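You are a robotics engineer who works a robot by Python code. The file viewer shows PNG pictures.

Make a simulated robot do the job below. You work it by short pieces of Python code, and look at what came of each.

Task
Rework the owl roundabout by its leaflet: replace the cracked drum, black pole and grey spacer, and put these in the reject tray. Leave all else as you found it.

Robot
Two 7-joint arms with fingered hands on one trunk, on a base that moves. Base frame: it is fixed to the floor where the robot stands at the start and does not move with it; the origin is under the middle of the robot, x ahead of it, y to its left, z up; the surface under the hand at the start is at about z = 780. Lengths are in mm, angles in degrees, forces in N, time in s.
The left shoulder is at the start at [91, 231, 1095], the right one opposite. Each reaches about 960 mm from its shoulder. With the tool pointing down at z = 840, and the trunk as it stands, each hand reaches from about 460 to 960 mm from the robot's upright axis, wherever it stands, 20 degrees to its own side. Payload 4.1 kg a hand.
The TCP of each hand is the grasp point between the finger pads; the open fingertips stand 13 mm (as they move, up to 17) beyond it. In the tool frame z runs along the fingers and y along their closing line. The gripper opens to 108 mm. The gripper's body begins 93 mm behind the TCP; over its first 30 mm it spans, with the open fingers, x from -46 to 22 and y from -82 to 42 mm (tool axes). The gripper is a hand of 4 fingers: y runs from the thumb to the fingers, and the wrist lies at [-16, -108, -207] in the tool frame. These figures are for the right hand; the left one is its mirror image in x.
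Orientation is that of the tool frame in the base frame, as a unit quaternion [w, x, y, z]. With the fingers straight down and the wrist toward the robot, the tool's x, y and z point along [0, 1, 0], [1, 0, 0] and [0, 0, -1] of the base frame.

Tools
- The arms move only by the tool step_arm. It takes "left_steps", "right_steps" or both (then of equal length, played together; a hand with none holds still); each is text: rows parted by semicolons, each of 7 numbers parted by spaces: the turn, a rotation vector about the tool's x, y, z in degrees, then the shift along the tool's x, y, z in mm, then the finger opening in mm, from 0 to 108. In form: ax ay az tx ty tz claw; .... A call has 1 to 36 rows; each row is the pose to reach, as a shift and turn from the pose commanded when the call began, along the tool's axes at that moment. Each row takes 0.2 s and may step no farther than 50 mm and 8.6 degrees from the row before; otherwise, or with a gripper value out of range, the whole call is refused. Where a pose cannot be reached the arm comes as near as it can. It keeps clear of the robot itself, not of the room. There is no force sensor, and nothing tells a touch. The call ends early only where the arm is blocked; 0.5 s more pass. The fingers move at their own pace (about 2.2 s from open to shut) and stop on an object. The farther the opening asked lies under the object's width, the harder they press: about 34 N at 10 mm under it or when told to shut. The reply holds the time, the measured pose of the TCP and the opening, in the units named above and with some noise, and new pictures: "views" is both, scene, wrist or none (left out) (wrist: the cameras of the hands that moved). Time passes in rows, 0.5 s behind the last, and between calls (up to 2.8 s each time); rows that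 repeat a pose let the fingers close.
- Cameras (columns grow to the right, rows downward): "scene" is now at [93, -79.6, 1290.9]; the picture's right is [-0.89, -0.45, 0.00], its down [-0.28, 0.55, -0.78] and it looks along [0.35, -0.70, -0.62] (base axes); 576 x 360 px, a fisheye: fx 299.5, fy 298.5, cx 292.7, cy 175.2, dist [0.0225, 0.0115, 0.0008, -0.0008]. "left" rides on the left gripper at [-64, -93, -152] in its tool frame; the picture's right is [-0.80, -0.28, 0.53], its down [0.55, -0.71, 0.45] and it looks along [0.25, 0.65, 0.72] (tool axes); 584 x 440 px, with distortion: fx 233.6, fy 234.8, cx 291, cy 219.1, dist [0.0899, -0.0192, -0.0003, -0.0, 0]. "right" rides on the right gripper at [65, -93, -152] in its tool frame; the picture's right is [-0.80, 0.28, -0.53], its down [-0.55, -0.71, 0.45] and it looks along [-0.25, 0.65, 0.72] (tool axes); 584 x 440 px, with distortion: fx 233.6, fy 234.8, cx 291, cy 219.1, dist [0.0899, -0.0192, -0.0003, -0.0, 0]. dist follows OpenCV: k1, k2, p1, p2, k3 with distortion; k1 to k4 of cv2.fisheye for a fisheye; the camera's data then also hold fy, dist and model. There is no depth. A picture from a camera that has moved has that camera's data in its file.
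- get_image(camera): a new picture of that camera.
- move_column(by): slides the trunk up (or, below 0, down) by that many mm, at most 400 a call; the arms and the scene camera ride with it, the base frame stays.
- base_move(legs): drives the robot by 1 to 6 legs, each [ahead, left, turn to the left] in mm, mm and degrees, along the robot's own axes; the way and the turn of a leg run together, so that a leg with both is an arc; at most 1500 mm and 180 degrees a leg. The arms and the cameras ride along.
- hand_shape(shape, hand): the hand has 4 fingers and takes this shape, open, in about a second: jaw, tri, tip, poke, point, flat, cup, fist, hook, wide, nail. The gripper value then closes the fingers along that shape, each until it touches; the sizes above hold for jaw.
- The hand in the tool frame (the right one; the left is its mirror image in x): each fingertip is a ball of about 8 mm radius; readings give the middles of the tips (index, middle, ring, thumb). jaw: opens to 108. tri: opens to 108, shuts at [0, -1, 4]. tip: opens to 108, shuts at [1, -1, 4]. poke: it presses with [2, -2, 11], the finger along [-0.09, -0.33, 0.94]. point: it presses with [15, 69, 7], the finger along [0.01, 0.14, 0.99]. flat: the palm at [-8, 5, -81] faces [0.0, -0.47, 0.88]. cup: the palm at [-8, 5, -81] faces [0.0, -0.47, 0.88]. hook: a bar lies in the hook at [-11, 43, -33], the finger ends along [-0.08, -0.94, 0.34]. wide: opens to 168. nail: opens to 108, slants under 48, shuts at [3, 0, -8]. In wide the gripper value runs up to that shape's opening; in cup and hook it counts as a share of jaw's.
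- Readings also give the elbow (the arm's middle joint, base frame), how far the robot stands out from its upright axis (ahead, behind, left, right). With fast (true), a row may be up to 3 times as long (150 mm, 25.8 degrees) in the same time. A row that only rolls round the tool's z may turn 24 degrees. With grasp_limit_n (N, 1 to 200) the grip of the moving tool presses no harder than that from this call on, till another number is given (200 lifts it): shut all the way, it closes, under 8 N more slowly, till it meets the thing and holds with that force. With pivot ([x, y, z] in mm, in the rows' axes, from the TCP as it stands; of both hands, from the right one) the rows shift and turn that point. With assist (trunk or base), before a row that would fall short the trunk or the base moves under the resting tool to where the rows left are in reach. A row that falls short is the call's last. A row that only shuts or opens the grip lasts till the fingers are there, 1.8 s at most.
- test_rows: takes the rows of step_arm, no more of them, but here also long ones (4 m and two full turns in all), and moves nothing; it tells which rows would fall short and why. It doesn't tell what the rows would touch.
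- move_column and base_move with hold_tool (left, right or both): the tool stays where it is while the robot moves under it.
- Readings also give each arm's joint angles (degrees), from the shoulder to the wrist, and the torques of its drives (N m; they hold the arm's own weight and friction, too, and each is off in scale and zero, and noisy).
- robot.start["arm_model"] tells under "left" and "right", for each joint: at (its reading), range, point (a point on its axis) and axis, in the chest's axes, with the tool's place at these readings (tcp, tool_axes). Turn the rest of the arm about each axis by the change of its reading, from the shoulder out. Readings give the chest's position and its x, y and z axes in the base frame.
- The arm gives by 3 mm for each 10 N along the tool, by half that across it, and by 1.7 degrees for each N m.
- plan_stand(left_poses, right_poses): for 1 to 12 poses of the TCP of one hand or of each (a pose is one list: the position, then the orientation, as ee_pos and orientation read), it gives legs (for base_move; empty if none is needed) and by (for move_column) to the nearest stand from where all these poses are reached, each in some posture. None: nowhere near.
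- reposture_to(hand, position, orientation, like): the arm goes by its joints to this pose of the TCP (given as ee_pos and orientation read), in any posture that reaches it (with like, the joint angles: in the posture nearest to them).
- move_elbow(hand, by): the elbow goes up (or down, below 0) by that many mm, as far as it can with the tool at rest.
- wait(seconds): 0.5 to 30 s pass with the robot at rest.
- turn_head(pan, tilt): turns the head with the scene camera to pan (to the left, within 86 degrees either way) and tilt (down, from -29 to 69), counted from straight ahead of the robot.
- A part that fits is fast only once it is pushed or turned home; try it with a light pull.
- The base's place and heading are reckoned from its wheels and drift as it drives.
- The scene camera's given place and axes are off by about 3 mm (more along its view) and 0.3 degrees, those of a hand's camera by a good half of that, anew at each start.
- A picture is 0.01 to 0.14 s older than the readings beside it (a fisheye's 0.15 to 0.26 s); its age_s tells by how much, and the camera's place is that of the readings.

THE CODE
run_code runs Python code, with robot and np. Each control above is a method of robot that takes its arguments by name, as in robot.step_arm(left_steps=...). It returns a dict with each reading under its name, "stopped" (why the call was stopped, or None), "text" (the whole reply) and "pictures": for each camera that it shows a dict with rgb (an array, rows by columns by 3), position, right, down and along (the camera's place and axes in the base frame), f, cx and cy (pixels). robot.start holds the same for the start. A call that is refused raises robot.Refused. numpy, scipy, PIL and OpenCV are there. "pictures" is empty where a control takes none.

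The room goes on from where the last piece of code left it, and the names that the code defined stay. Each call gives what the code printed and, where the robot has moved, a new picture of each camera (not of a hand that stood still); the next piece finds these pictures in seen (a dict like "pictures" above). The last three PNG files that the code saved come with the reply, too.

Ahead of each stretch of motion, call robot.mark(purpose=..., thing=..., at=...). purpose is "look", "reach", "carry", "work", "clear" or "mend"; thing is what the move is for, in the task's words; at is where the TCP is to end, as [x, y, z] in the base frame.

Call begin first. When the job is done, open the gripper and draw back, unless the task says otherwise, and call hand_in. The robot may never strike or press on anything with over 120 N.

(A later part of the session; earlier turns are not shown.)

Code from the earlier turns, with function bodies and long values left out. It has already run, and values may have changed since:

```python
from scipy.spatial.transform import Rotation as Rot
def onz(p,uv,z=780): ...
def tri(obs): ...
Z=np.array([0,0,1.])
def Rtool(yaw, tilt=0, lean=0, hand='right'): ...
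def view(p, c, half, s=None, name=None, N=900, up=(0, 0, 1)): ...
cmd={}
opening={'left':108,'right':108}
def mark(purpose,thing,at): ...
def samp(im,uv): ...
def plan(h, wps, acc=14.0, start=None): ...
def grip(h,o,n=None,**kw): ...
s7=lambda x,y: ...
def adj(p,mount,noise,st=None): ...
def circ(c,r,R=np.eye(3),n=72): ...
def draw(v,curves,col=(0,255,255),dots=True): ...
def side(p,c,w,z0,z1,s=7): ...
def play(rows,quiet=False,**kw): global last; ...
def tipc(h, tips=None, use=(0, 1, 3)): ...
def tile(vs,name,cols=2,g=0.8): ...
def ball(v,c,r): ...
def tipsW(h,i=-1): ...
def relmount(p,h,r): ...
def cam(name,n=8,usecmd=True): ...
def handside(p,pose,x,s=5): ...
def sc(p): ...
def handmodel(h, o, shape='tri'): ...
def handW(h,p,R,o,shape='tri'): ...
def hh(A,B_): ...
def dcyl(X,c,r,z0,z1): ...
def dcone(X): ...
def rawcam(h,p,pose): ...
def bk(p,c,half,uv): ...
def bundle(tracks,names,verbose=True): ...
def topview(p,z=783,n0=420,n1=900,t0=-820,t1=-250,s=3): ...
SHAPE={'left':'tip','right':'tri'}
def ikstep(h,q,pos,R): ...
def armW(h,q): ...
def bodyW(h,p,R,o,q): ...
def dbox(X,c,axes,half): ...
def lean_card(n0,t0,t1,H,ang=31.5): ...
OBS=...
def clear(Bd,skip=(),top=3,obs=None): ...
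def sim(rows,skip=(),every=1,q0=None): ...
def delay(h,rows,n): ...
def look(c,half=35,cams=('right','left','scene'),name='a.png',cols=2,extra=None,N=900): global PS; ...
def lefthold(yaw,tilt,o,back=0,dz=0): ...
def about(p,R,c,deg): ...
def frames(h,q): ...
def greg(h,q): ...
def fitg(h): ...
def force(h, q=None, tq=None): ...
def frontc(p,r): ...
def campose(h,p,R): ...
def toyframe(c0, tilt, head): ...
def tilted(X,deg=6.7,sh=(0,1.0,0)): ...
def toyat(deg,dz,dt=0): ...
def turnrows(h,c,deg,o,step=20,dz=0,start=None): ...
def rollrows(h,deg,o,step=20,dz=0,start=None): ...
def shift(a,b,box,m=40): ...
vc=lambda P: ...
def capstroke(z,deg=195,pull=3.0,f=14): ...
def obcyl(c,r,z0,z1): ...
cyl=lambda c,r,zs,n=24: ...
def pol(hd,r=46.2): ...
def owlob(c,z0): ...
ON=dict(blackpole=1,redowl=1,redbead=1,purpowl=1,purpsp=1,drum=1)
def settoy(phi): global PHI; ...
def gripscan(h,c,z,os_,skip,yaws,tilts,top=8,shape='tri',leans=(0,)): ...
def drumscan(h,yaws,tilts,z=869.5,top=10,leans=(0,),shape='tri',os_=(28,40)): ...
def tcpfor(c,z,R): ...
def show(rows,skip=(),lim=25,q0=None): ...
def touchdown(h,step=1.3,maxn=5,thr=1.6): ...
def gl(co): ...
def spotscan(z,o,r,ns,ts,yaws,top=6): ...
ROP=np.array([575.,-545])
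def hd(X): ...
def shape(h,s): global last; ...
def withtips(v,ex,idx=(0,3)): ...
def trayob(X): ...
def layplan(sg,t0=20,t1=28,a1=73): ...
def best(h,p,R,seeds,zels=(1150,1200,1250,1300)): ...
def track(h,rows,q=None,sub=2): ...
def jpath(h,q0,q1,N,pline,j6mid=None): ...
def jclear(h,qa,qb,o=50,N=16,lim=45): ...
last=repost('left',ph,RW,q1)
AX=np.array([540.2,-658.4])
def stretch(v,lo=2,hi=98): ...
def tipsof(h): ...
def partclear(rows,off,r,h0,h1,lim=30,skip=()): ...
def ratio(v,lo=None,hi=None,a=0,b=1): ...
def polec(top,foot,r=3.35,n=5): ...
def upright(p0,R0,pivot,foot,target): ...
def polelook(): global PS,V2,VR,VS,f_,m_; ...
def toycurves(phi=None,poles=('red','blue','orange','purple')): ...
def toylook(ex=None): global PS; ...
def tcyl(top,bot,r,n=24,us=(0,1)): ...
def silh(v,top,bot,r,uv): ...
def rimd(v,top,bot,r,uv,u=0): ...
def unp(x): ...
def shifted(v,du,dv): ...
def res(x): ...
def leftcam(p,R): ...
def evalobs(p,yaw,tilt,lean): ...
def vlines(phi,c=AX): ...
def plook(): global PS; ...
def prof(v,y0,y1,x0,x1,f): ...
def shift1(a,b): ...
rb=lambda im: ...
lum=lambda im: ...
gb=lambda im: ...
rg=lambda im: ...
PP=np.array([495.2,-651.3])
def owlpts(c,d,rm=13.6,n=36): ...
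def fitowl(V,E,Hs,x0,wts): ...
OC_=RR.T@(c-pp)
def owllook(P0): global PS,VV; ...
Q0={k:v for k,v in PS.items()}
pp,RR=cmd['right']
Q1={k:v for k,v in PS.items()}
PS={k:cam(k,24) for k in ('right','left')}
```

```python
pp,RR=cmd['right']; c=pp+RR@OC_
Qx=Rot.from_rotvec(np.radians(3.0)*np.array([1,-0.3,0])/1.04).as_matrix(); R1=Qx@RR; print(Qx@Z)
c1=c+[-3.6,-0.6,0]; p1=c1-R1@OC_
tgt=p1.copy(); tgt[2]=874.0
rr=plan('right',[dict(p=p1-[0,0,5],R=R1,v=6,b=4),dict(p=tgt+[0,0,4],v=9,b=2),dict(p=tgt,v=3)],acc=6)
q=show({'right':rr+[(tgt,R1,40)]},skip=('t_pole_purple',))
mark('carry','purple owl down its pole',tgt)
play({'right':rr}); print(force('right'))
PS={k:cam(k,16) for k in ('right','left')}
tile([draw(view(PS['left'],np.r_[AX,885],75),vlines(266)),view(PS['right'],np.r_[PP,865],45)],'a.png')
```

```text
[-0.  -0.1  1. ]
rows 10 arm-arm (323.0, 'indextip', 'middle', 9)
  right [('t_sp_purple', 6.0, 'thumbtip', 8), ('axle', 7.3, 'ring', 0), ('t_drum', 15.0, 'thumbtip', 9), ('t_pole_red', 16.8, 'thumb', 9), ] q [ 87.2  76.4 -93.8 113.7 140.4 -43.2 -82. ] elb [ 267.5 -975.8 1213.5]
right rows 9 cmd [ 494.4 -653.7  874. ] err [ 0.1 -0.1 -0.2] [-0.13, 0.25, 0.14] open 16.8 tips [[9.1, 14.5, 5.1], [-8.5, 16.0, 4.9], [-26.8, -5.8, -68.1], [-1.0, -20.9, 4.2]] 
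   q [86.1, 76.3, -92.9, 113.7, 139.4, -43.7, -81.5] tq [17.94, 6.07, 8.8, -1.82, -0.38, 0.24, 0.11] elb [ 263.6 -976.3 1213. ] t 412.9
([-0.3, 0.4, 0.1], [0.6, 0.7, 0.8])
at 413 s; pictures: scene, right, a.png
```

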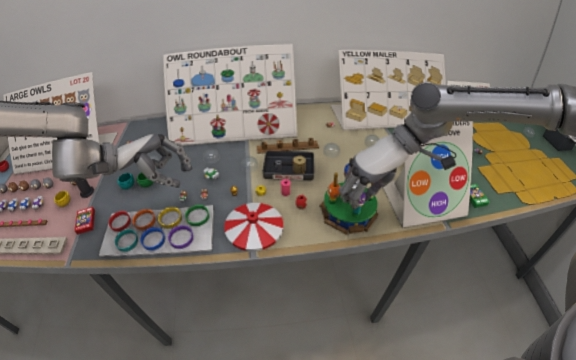

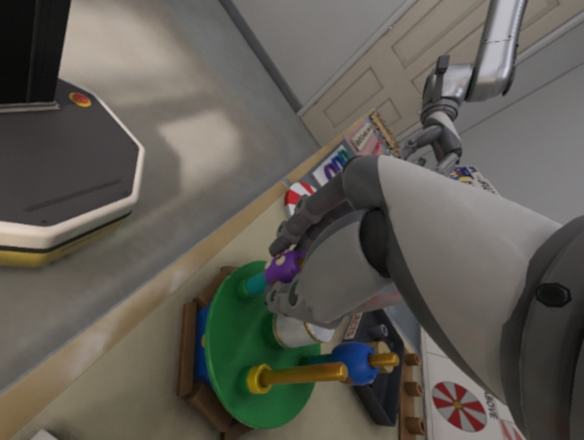

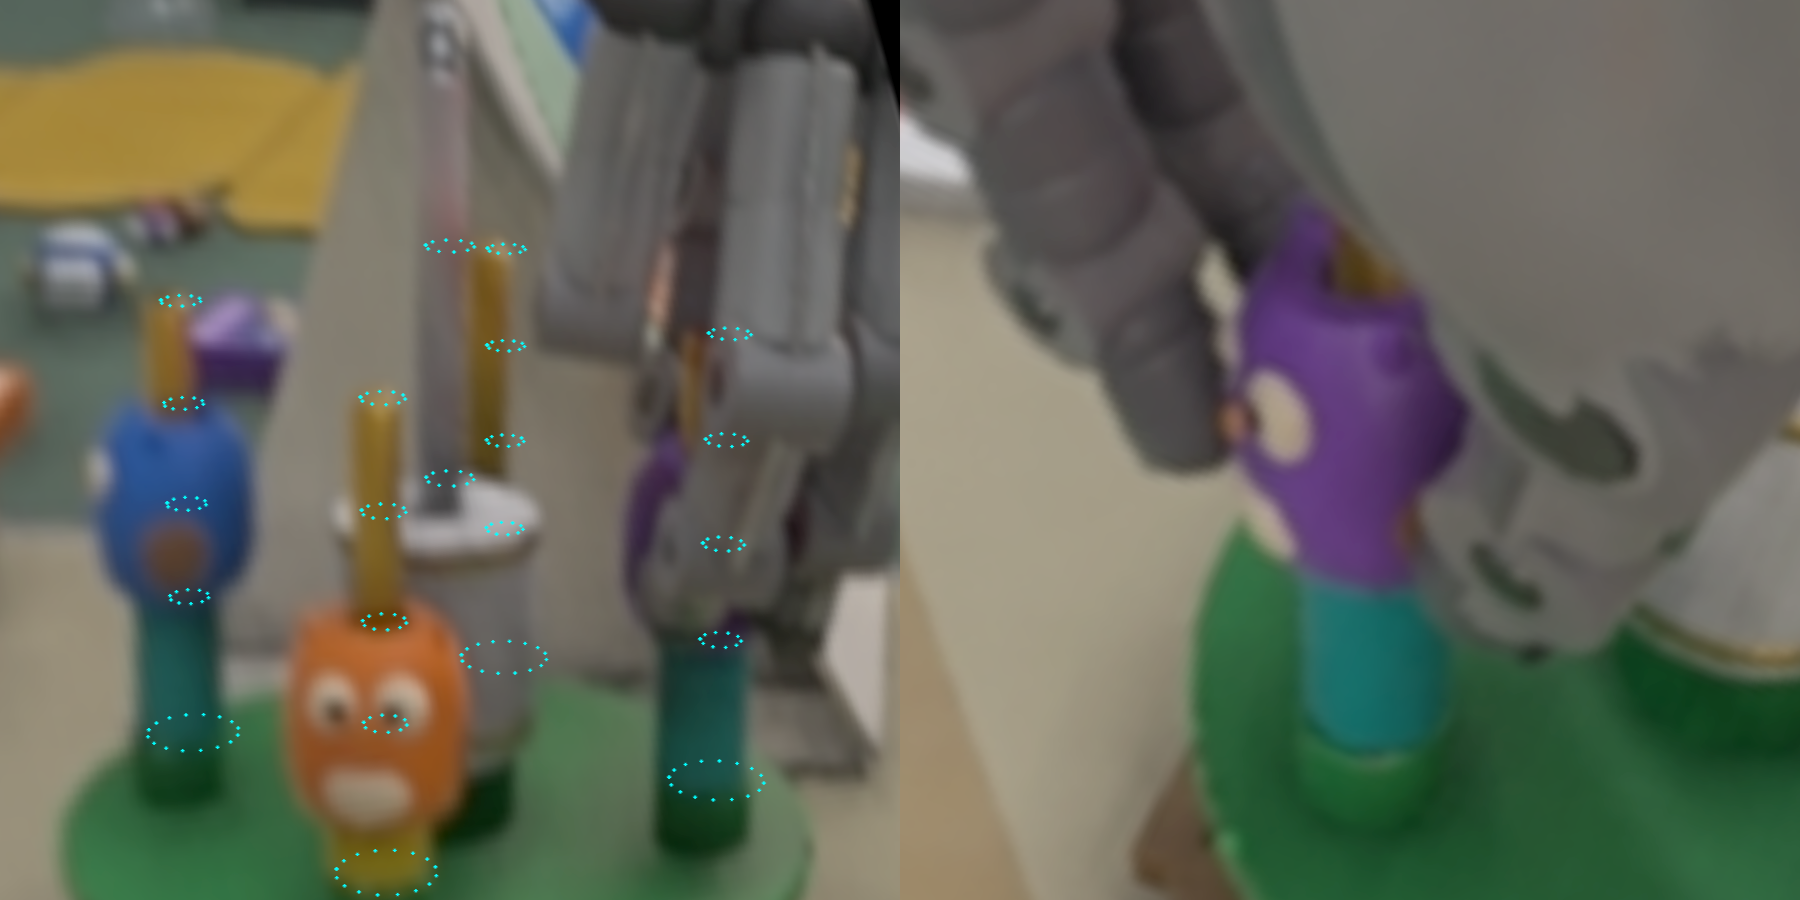

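```python
pp,RR=cmd['right']
mark('clear','purple owl',pp+[0,0,80])
play({'right':[(pp+[0,0,-0.6],RR,0),(pp+[0,0,-0.6],RR,38)]},quiet=True); print(last['right_opening'])
ON['purpowl']=1; settoy(266.5)
pp,RR=cmd['right']; RRo=Rtool(-16)
rr=plan('right',[dict(p=pp+[-1,0,75],v=24,b=20),dict(p=(500,-585,975),R=Rtool(65,-3),v=44,b=45,o=44),dict(p=(ROP[0]-5,ROP[1]+8,935),R=Rtool(-8),v=44,b=30),dict(p=(ROP[0],ROP[1],845),R=RRo,v=30)])
q=show({'right':rr}); Q,e,m,st=track('right',rr); print(len(rr),e,m,st)
mark('reach','red owl',(*ROP,797))
play({'right':rr},quiet=True)
PS={k:cam(k,16) for k in ('right','left','scene')}
ex=cyl(ROP,13.6,[794.3],24)+cyl(ROP,4.5,[809.5],12)
vr=view(PS['right'],np.r_[ROP,800],30); vl=view(PS['left'],np.r_[ROP,800],30)
tile([draw(vr,ex),draw(vl,ex),view(PS['scene'],np.r_[AX,870],85),view(PS['left'],np.r_[AX,870],85)],'a.png')
```

```text
38.0
rows 25 arm-arm (170.2, 'index', 'camera', 24)
  right [('t_owl_purple', 1.5, 'thumbtip', 0), ('axle', 10.7, 'ring', 0), ('t_pole_purple', 12.4, 'thumbtip', 1), ('t_drum', 15.0, 'thumbtip', 0), ('t_sp_purple', 16.1, 'thumbtip', 0), ('t_pole_red', 20.5, 'thumb', 0), ('sleeve', 23.5, 'indextip', 24), ] q [  99.5   46.6 -114.6  121.6   48.1  -69.   126.9] elb [ 390.  -814.4 1228.1]
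25 0.1941696574579312 11.67629178806385 24.171304775565943
at 420 s; pictures: scene, right, a.png
```

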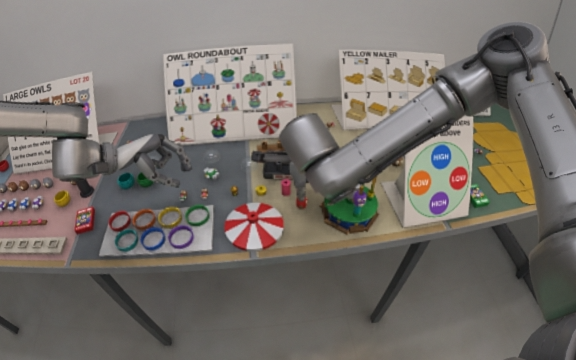

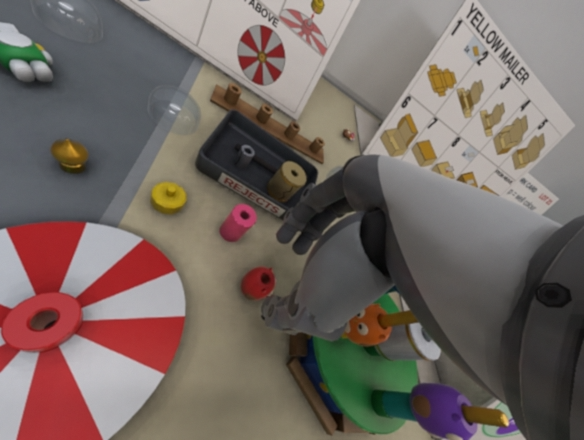

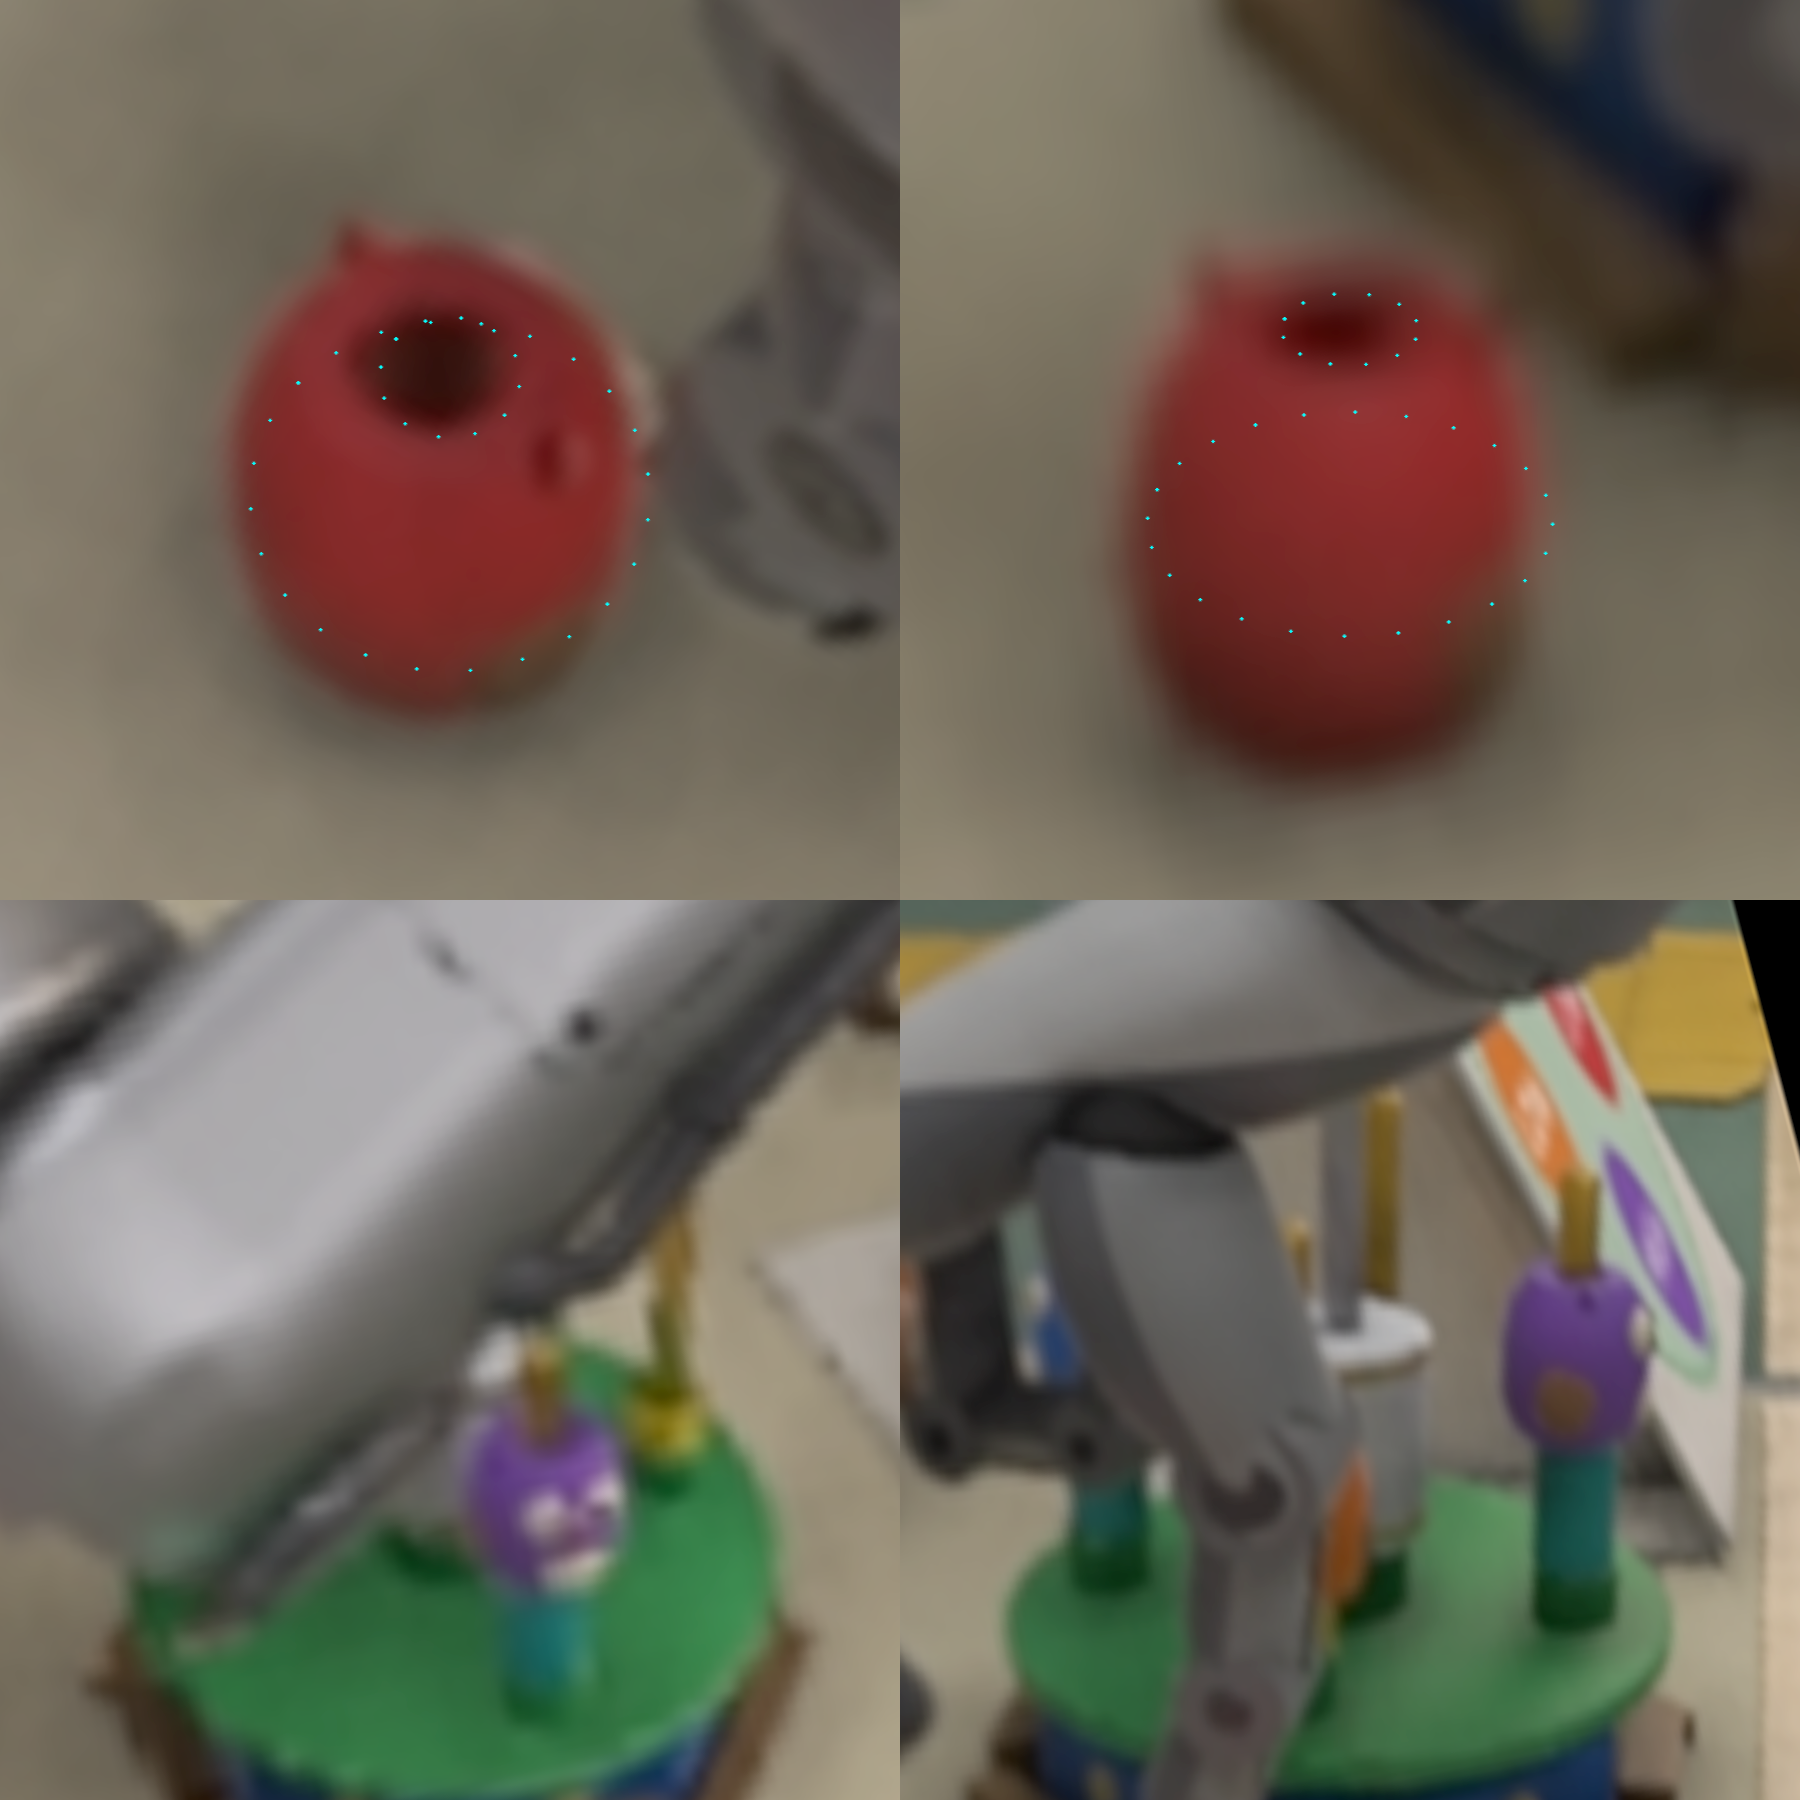

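```python
X,e=tri([(vr,(432,368)),(vl,(437,330))]); print(X,e)
c=onz(vr,(432,368),809.3); e1=onz(vr,(352,240),810); e2=onz(vr,(548,460),810); d=e2-e1
face=(np.degrees(np.arctan2(d[1],d[0]))+90)%360; print(c,face)
RC=(c[:2]+X[:2])/2
yaw=-2-(266.5-face); yaw=float(np.clip(yaw,-24,-8)); print('yaw',yaw)
RRo=Rtool(yaw); pg=np.r_[RC,797.6]-RRo@np.array([0,-1.0,0])
rr=plan('right',[dict(p=pg+[0,0,22],R=RRo,v=16,b=8),dict(p=pg+[0,0,5],v=12,b=3),dict(p=pg,v=5)],acc=9)
q=show({'right':rr})
play({'right':rr},quiet=True)
grip('right',0,6)
print(tipc('right'),force('right'))
PS={k:cam(k,12) for k in ('right','left')}
tile([view(PS[k],np.r_[RC,800],30) for k in PS],'a.png')
```

```text
[ 576.  -544.8  809.5] [[2.9, 2.4], [-3.4, -1.4]]
[ 576.3 -544.9  809.3] 256.5702598159479
yaw -11.929740184052093
rows 6 arm-arm (163.7, 'indextip', 'camera', 5)
  right [('p_red', 5.8, 'thumbtip', 3), ('table', 6.4, 'thumbtip', 5), ('sleeve', 10.2, 'index', 5), ('t_pole_orange', 17.3, 'palm', 5), ('t_deck', 22.6, 'ring', 5), ('t_owl_orange', 23.6, 'ring', 2), ] q [  93.7   45.1 -116.   118.6   40.5  -66.3  125.9] elb [ 396.9 -817.1 1189.6]
right rows 1 cmd [ 577.2 -545.   797.6] err [-0.4 -0.1 -0.4] [0.08, -0.08, -0.31] open 25.7 tips [[8.1, 20.2, 4.1], [-8.9, 19.6, 4.0], [-27.1, -7.8, -62.4], [-1.6, -20.1, 3.6]] 
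   q [93.7, 45.2, -116.3, 118.7, 40.0, -66.4, 126.4] tq [20.69, 5.47, 7.68, -1.6, -1.44, -0.56, 0.06] elb [ 390.1 -815.5 1191.2] t 423.1
(array([0.8, 0.1]), np.float64(12.950092492333415), np.float64(-3.8999999999999986)) ([-1.3, -0.5, 1.3], [1.0, 0.4, 1.0])
at 423 s; pictures: scene, right, a.png
```

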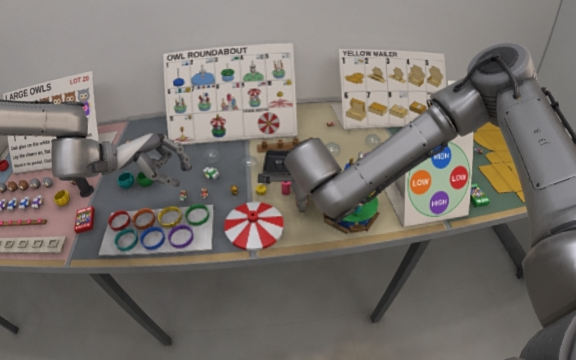

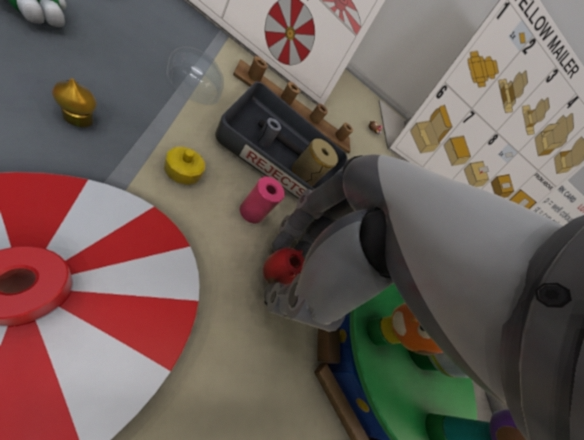

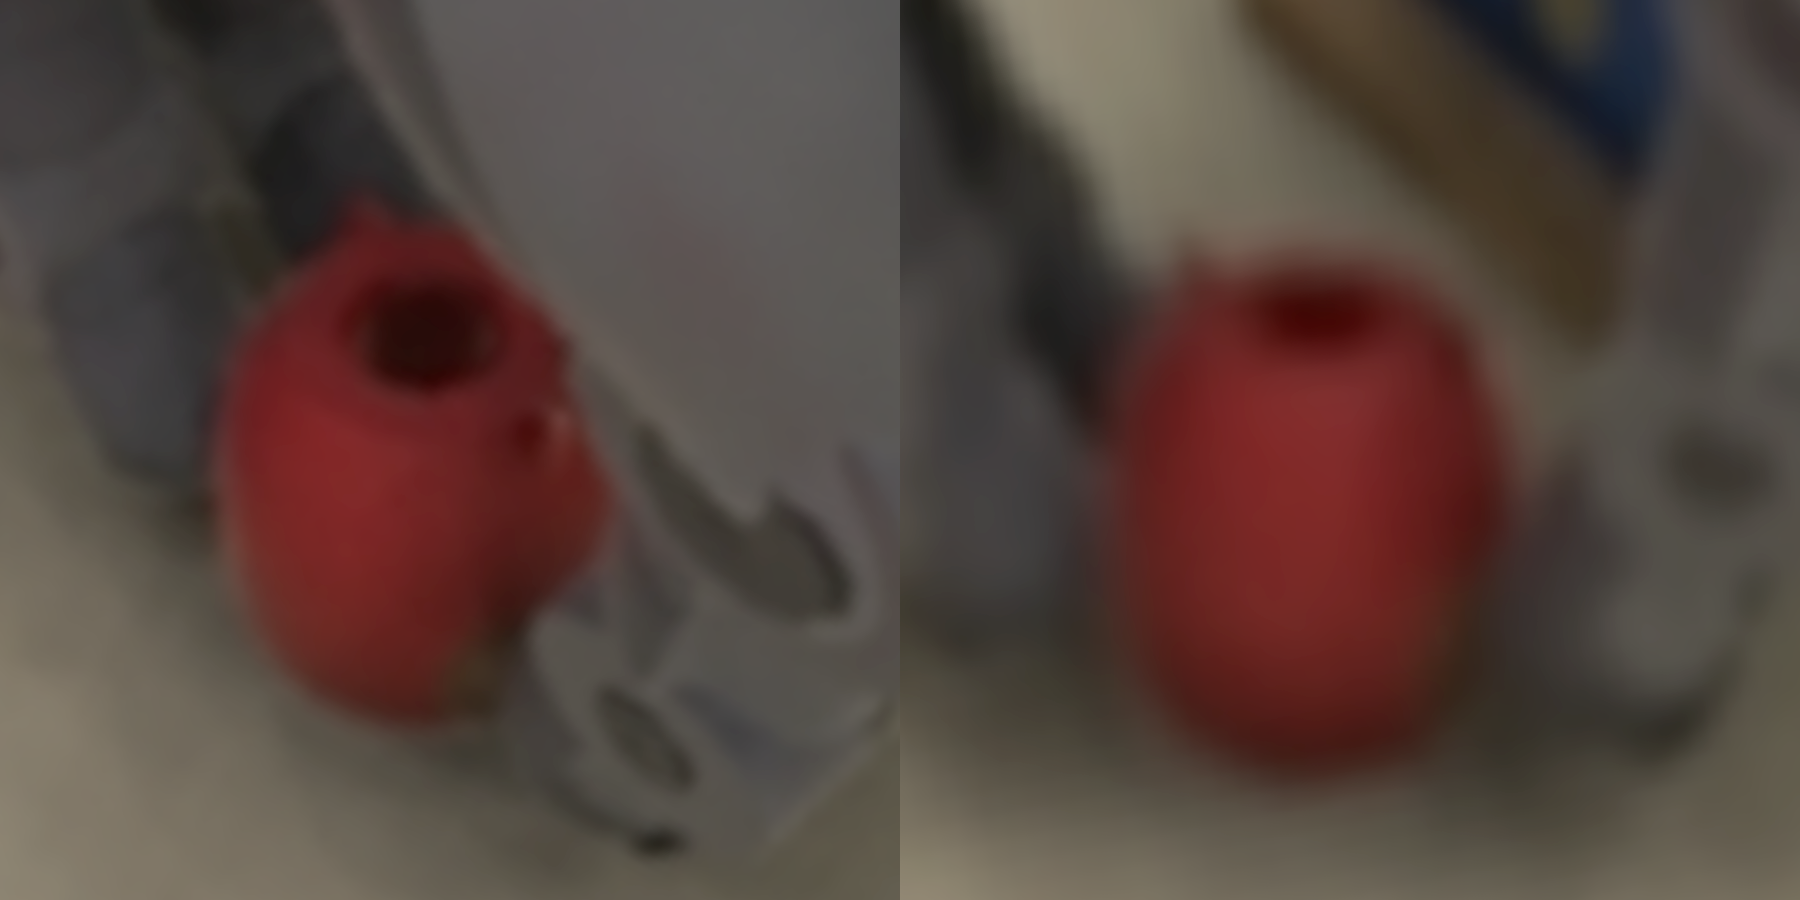

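```python
OBS.pop('p_red',None)
pp,RR=cmd['right']; RP=np.array([538.5,-704.0]); R2_=Rtool(-2); hov=np.r_[RP-[0.6,0],935]
rr=plan('right',[dict(p=pp+[0,2,130],v=30,b=45),dict(p=(560,-600,1003),v=36,b=45),dict(p=(RP[0]+1,RP[1]-2,1003),R=R2_,v=32,b=35),dict(p=hov+[0,0,10],v=18,b=5),dict(p=hov,v=6)],acc=10)
q=show({'right':rr}); partclear(rr,(0.8,0),14,-6,-2,lim=15)
mark('carry','red owl onto the new pole',(*RP,859))
play({'right':rr})
PS={k:cam(k,16) for k in ('right','left','scene')}
VV={k:view(PS[k],np.r_[RP,918],32) for k in PS}
tile([draw(VV[k],cyl(RP,3.4,[908,890,870],14)) for k in VV]+[draw(view(PS['right'],np.r_[AX,870],85),vlines(266.5))],'a.png')
```

```text
rows 18 arm-arm (164.6, 'indextip', 'camera', 0)
  right [('table', 11.3, 'thumbtip', 0), ('sleeve', 13.7, 'index', 0), ('t_pole_red', 16.1, 'thumbtip', 17), ('t_pole_orange', 18.1, 'palm', 0), ('t_owl_orange', 23.9, 'ring', 0), ] q [ 104.5   79.8 -116.8  134.3   47.2  -54.2   95.4] elb [ 242.5 -972.7 1271.4]
[('table', 3.3), ('t_pole_red', 6.0)]
right rows 18 cmd [ 537.9 -704.   935. ] err [ 0.7 -0.1 -0.9] [-0.18, 0.15, 0.03] open 23.2 tips [[8.9, 18.4, 3.8], [-9.7, 18.0, 4.6], [-26.5, -5.2, -70.1], [-1.6, -20.1, 3.6]] 
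   q [104.7, 79.8, -117.1, 134.2, 47.2, -54.3, 95.2] tq [15.49, 1.93, 8.06, -2.33, -1.4, -0.11, 0.08] elb [ 240.2 -971.7 1274.7] t 427.2
at 427 s; pictures: scene, right, a.png
```

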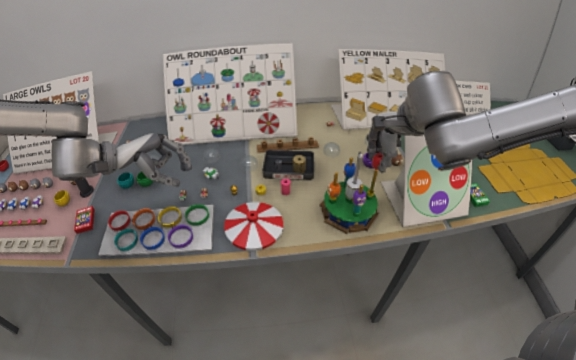

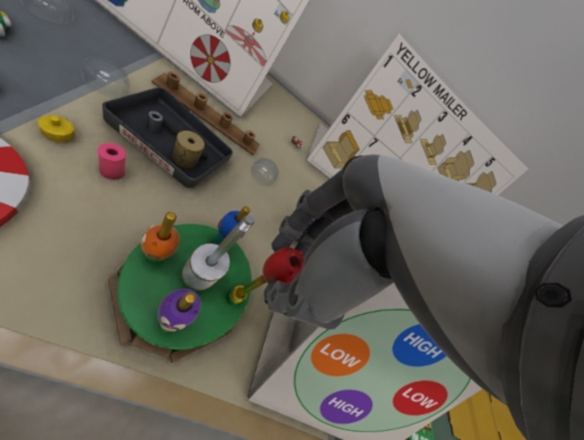

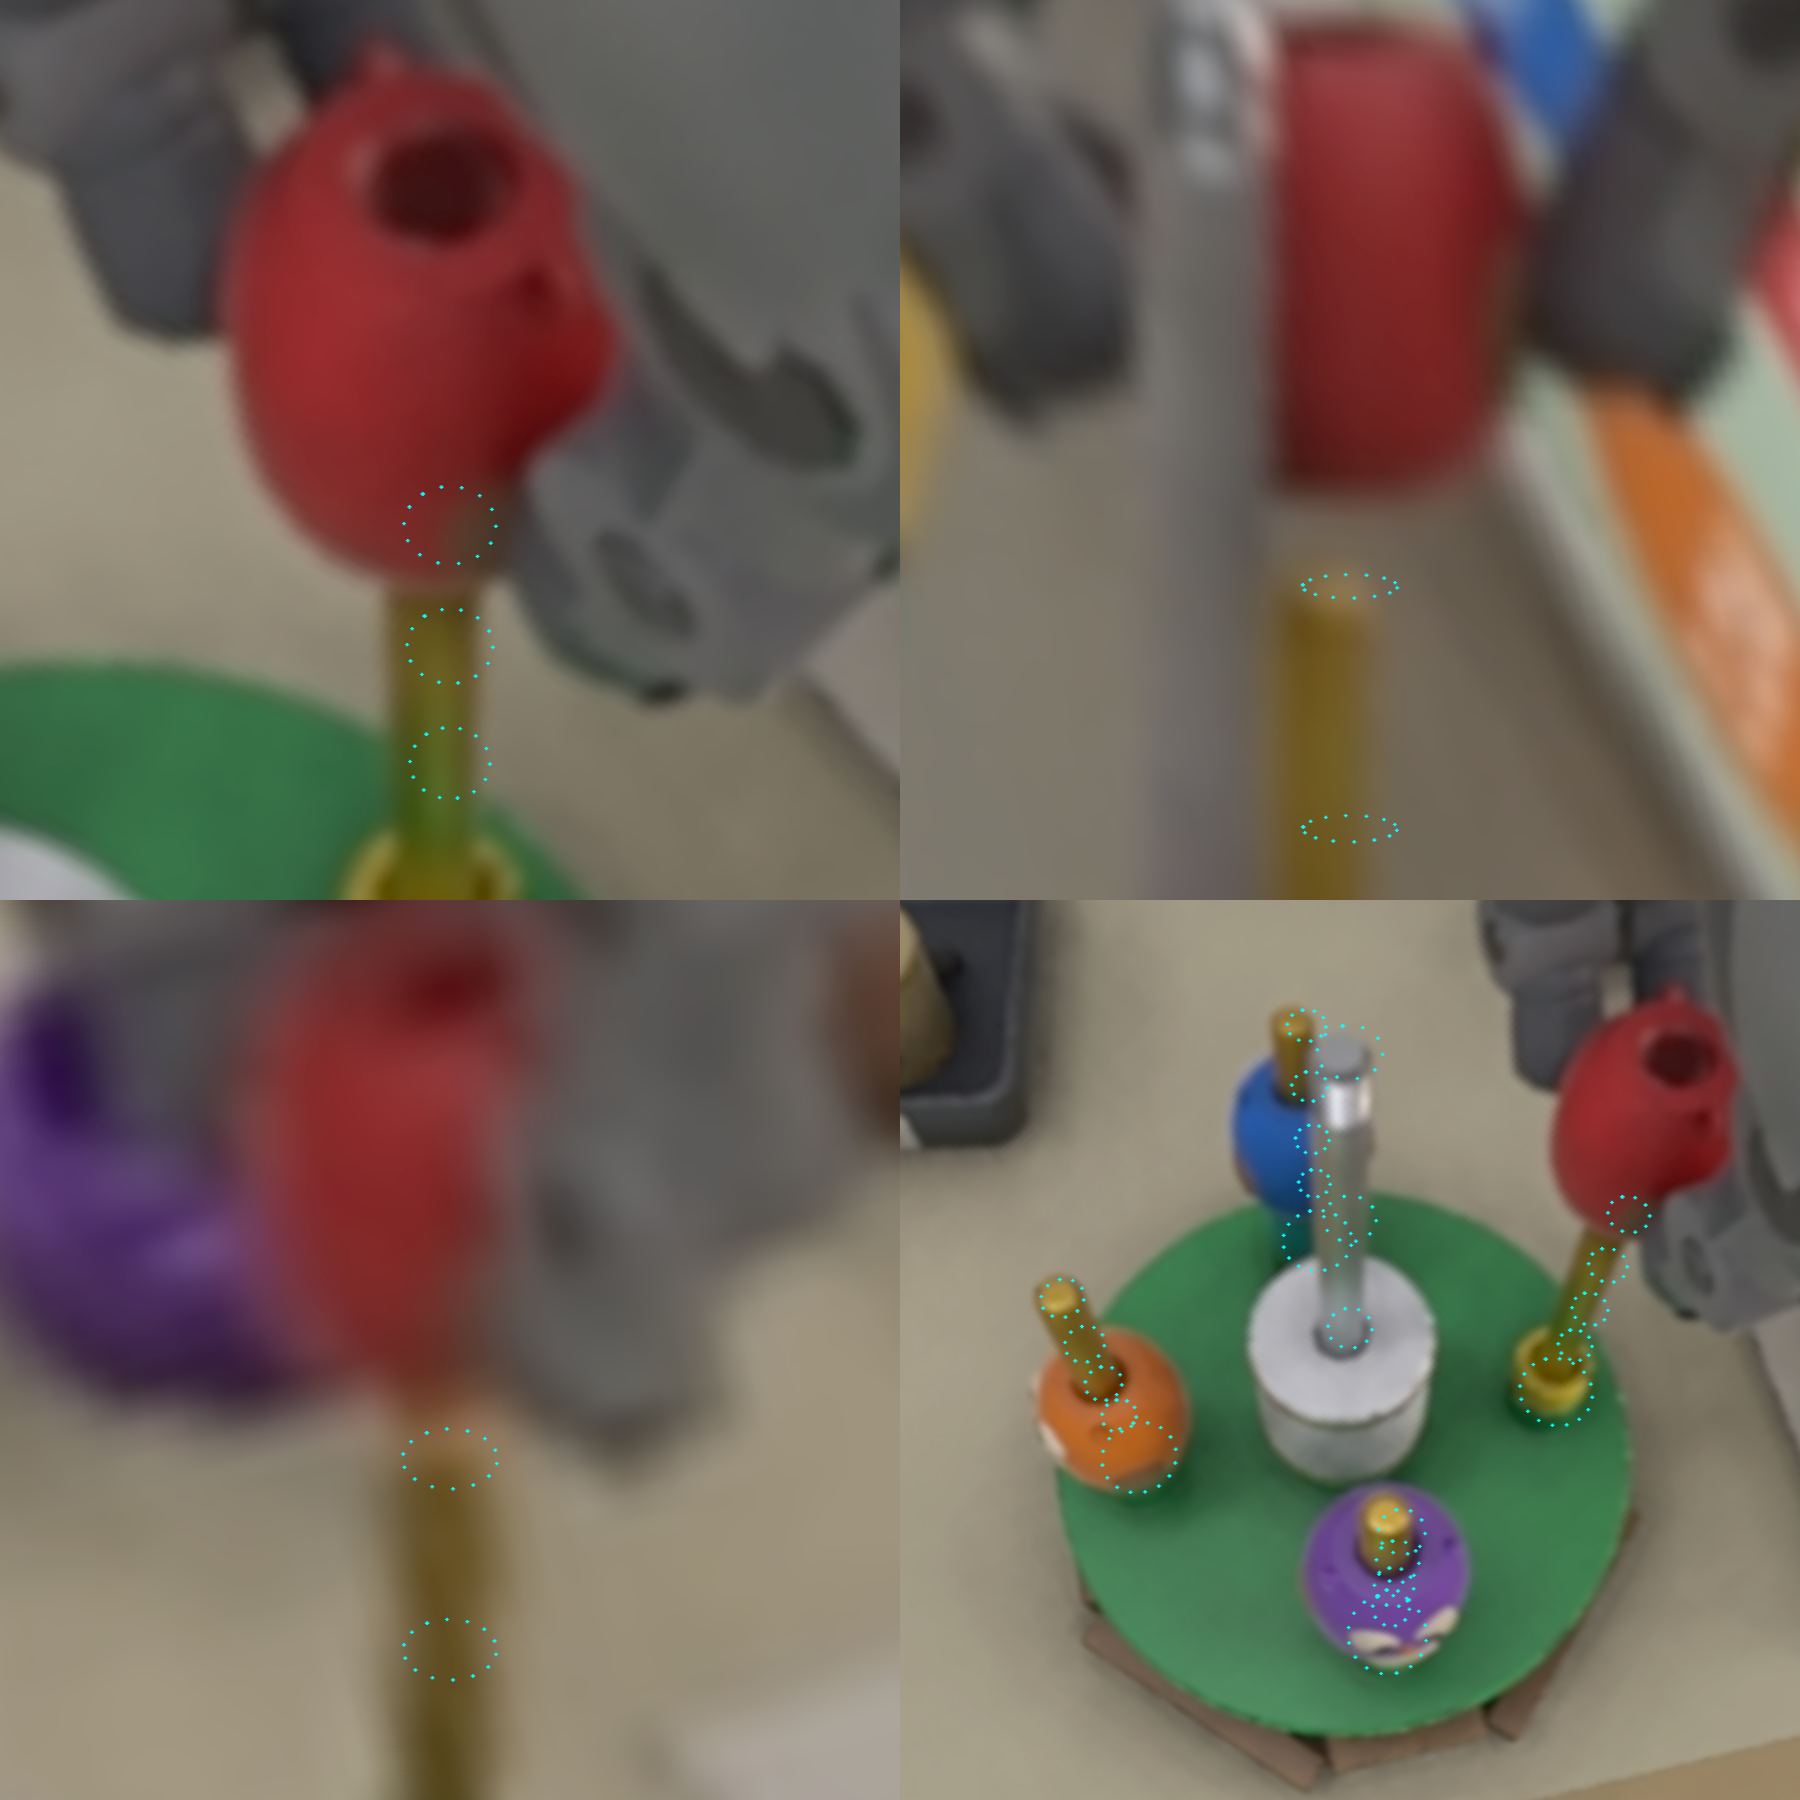

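```python
import inspect
print(cmd, opening, SHAPE)
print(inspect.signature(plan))
c=np.array([RP[0],RP[1],912.])
PR=cam('right');PL=cam('left');PSn=cam('scene')
VV=[view(p,c,32) for p in (PR,PL,PSn)]
tile(VV,'a.png',3)
tile([view(p,(540,-670,890),130) for p in (PR,PL,PSn)],'b.png',3)
```

```text
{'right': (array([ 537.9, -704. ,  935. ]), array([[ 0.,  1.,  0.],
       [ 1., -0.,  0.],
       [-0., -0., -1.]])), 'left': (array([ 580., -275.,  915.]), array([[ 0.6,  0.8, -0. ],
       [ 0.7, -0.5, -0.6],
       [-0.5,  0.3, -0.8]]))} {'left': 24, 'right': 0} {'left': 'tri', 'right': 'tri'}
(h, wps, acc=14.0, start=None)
at 427 s; pictures: a.png, b.png
```

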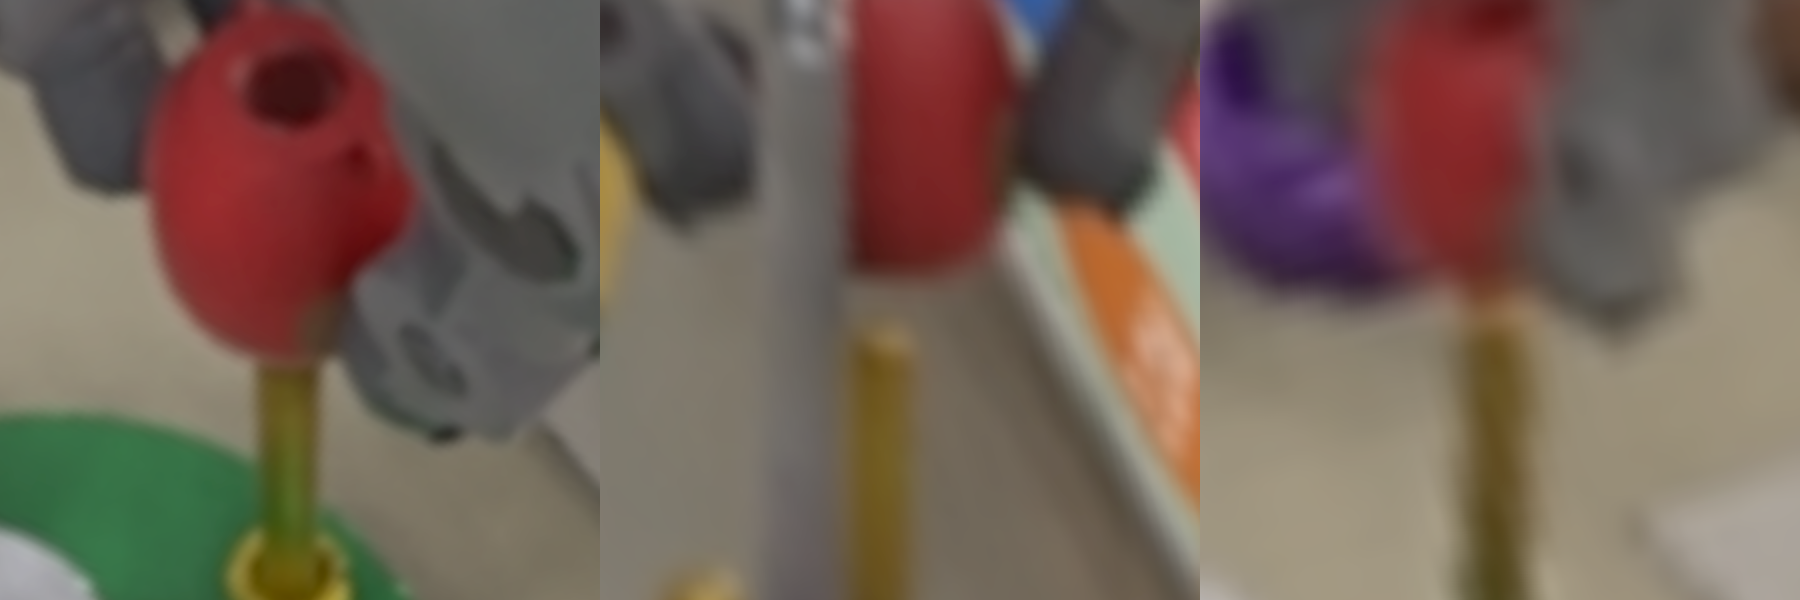

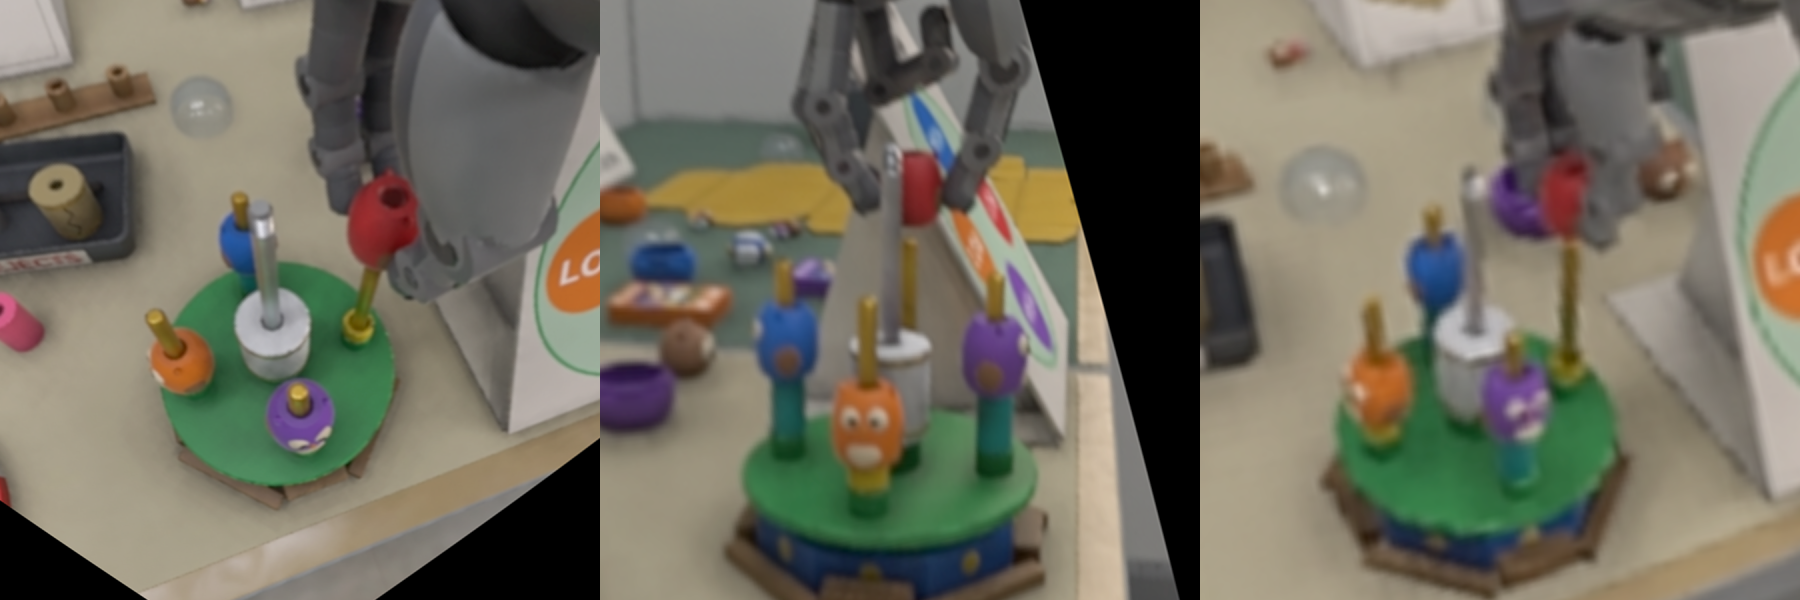

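```python
p0,R0h=cmd['right']
mark('carry','red owl',(538.7,-704.2,859.5))
f0=force('right')
rows=plan('right',[dict(p=(538.7,-704.2,930),v=3,b=2),dict(p=(538.7,-704.2,914),v=3)],acc=2)
r=play({'right':rows})
print(f0,force('right'))
c=np.array([RP[0],RP[1],900.])
PR=cam('right');PL=cam('left');PSn=cam('scene')
tile([view(p,c,32) for p in (PR,PL,PSn)],'a.png',3)
tile([view(p,(540,-680,880),90) for p in (PR,PL,PSn)],'b.png',3)
```

```text
right rows 9 cmd [ 538.7 -704.2  914. ] err [ 0.2 -1.2 -0.5] [-0.18, 0.15, 0.03] open 23.1 tips [[8.9, 18.4, 3.8], [-9.7, 18.0, 4.6], [-26.5, -5.2, -70.1], [-1.6, -20.1, 3.6]] 
   q [101.3, 78.8, -117.1, 133.7, 43.1, -54.0, 97.4] tq [15.81, 2.44, 7.83, -2.07, -1.32, -0.18, 0.01] elb [ 247.1 -972.1 1261.5] t 429.5
([-0.5, -0.1, 0.5], [1.1, 0.3, 1.1]) ([-0.2, 0.1, 0.6], [1.1, 0.3, 1.1])
at 430 s; pictures: scene, right, a.png, b.png
```

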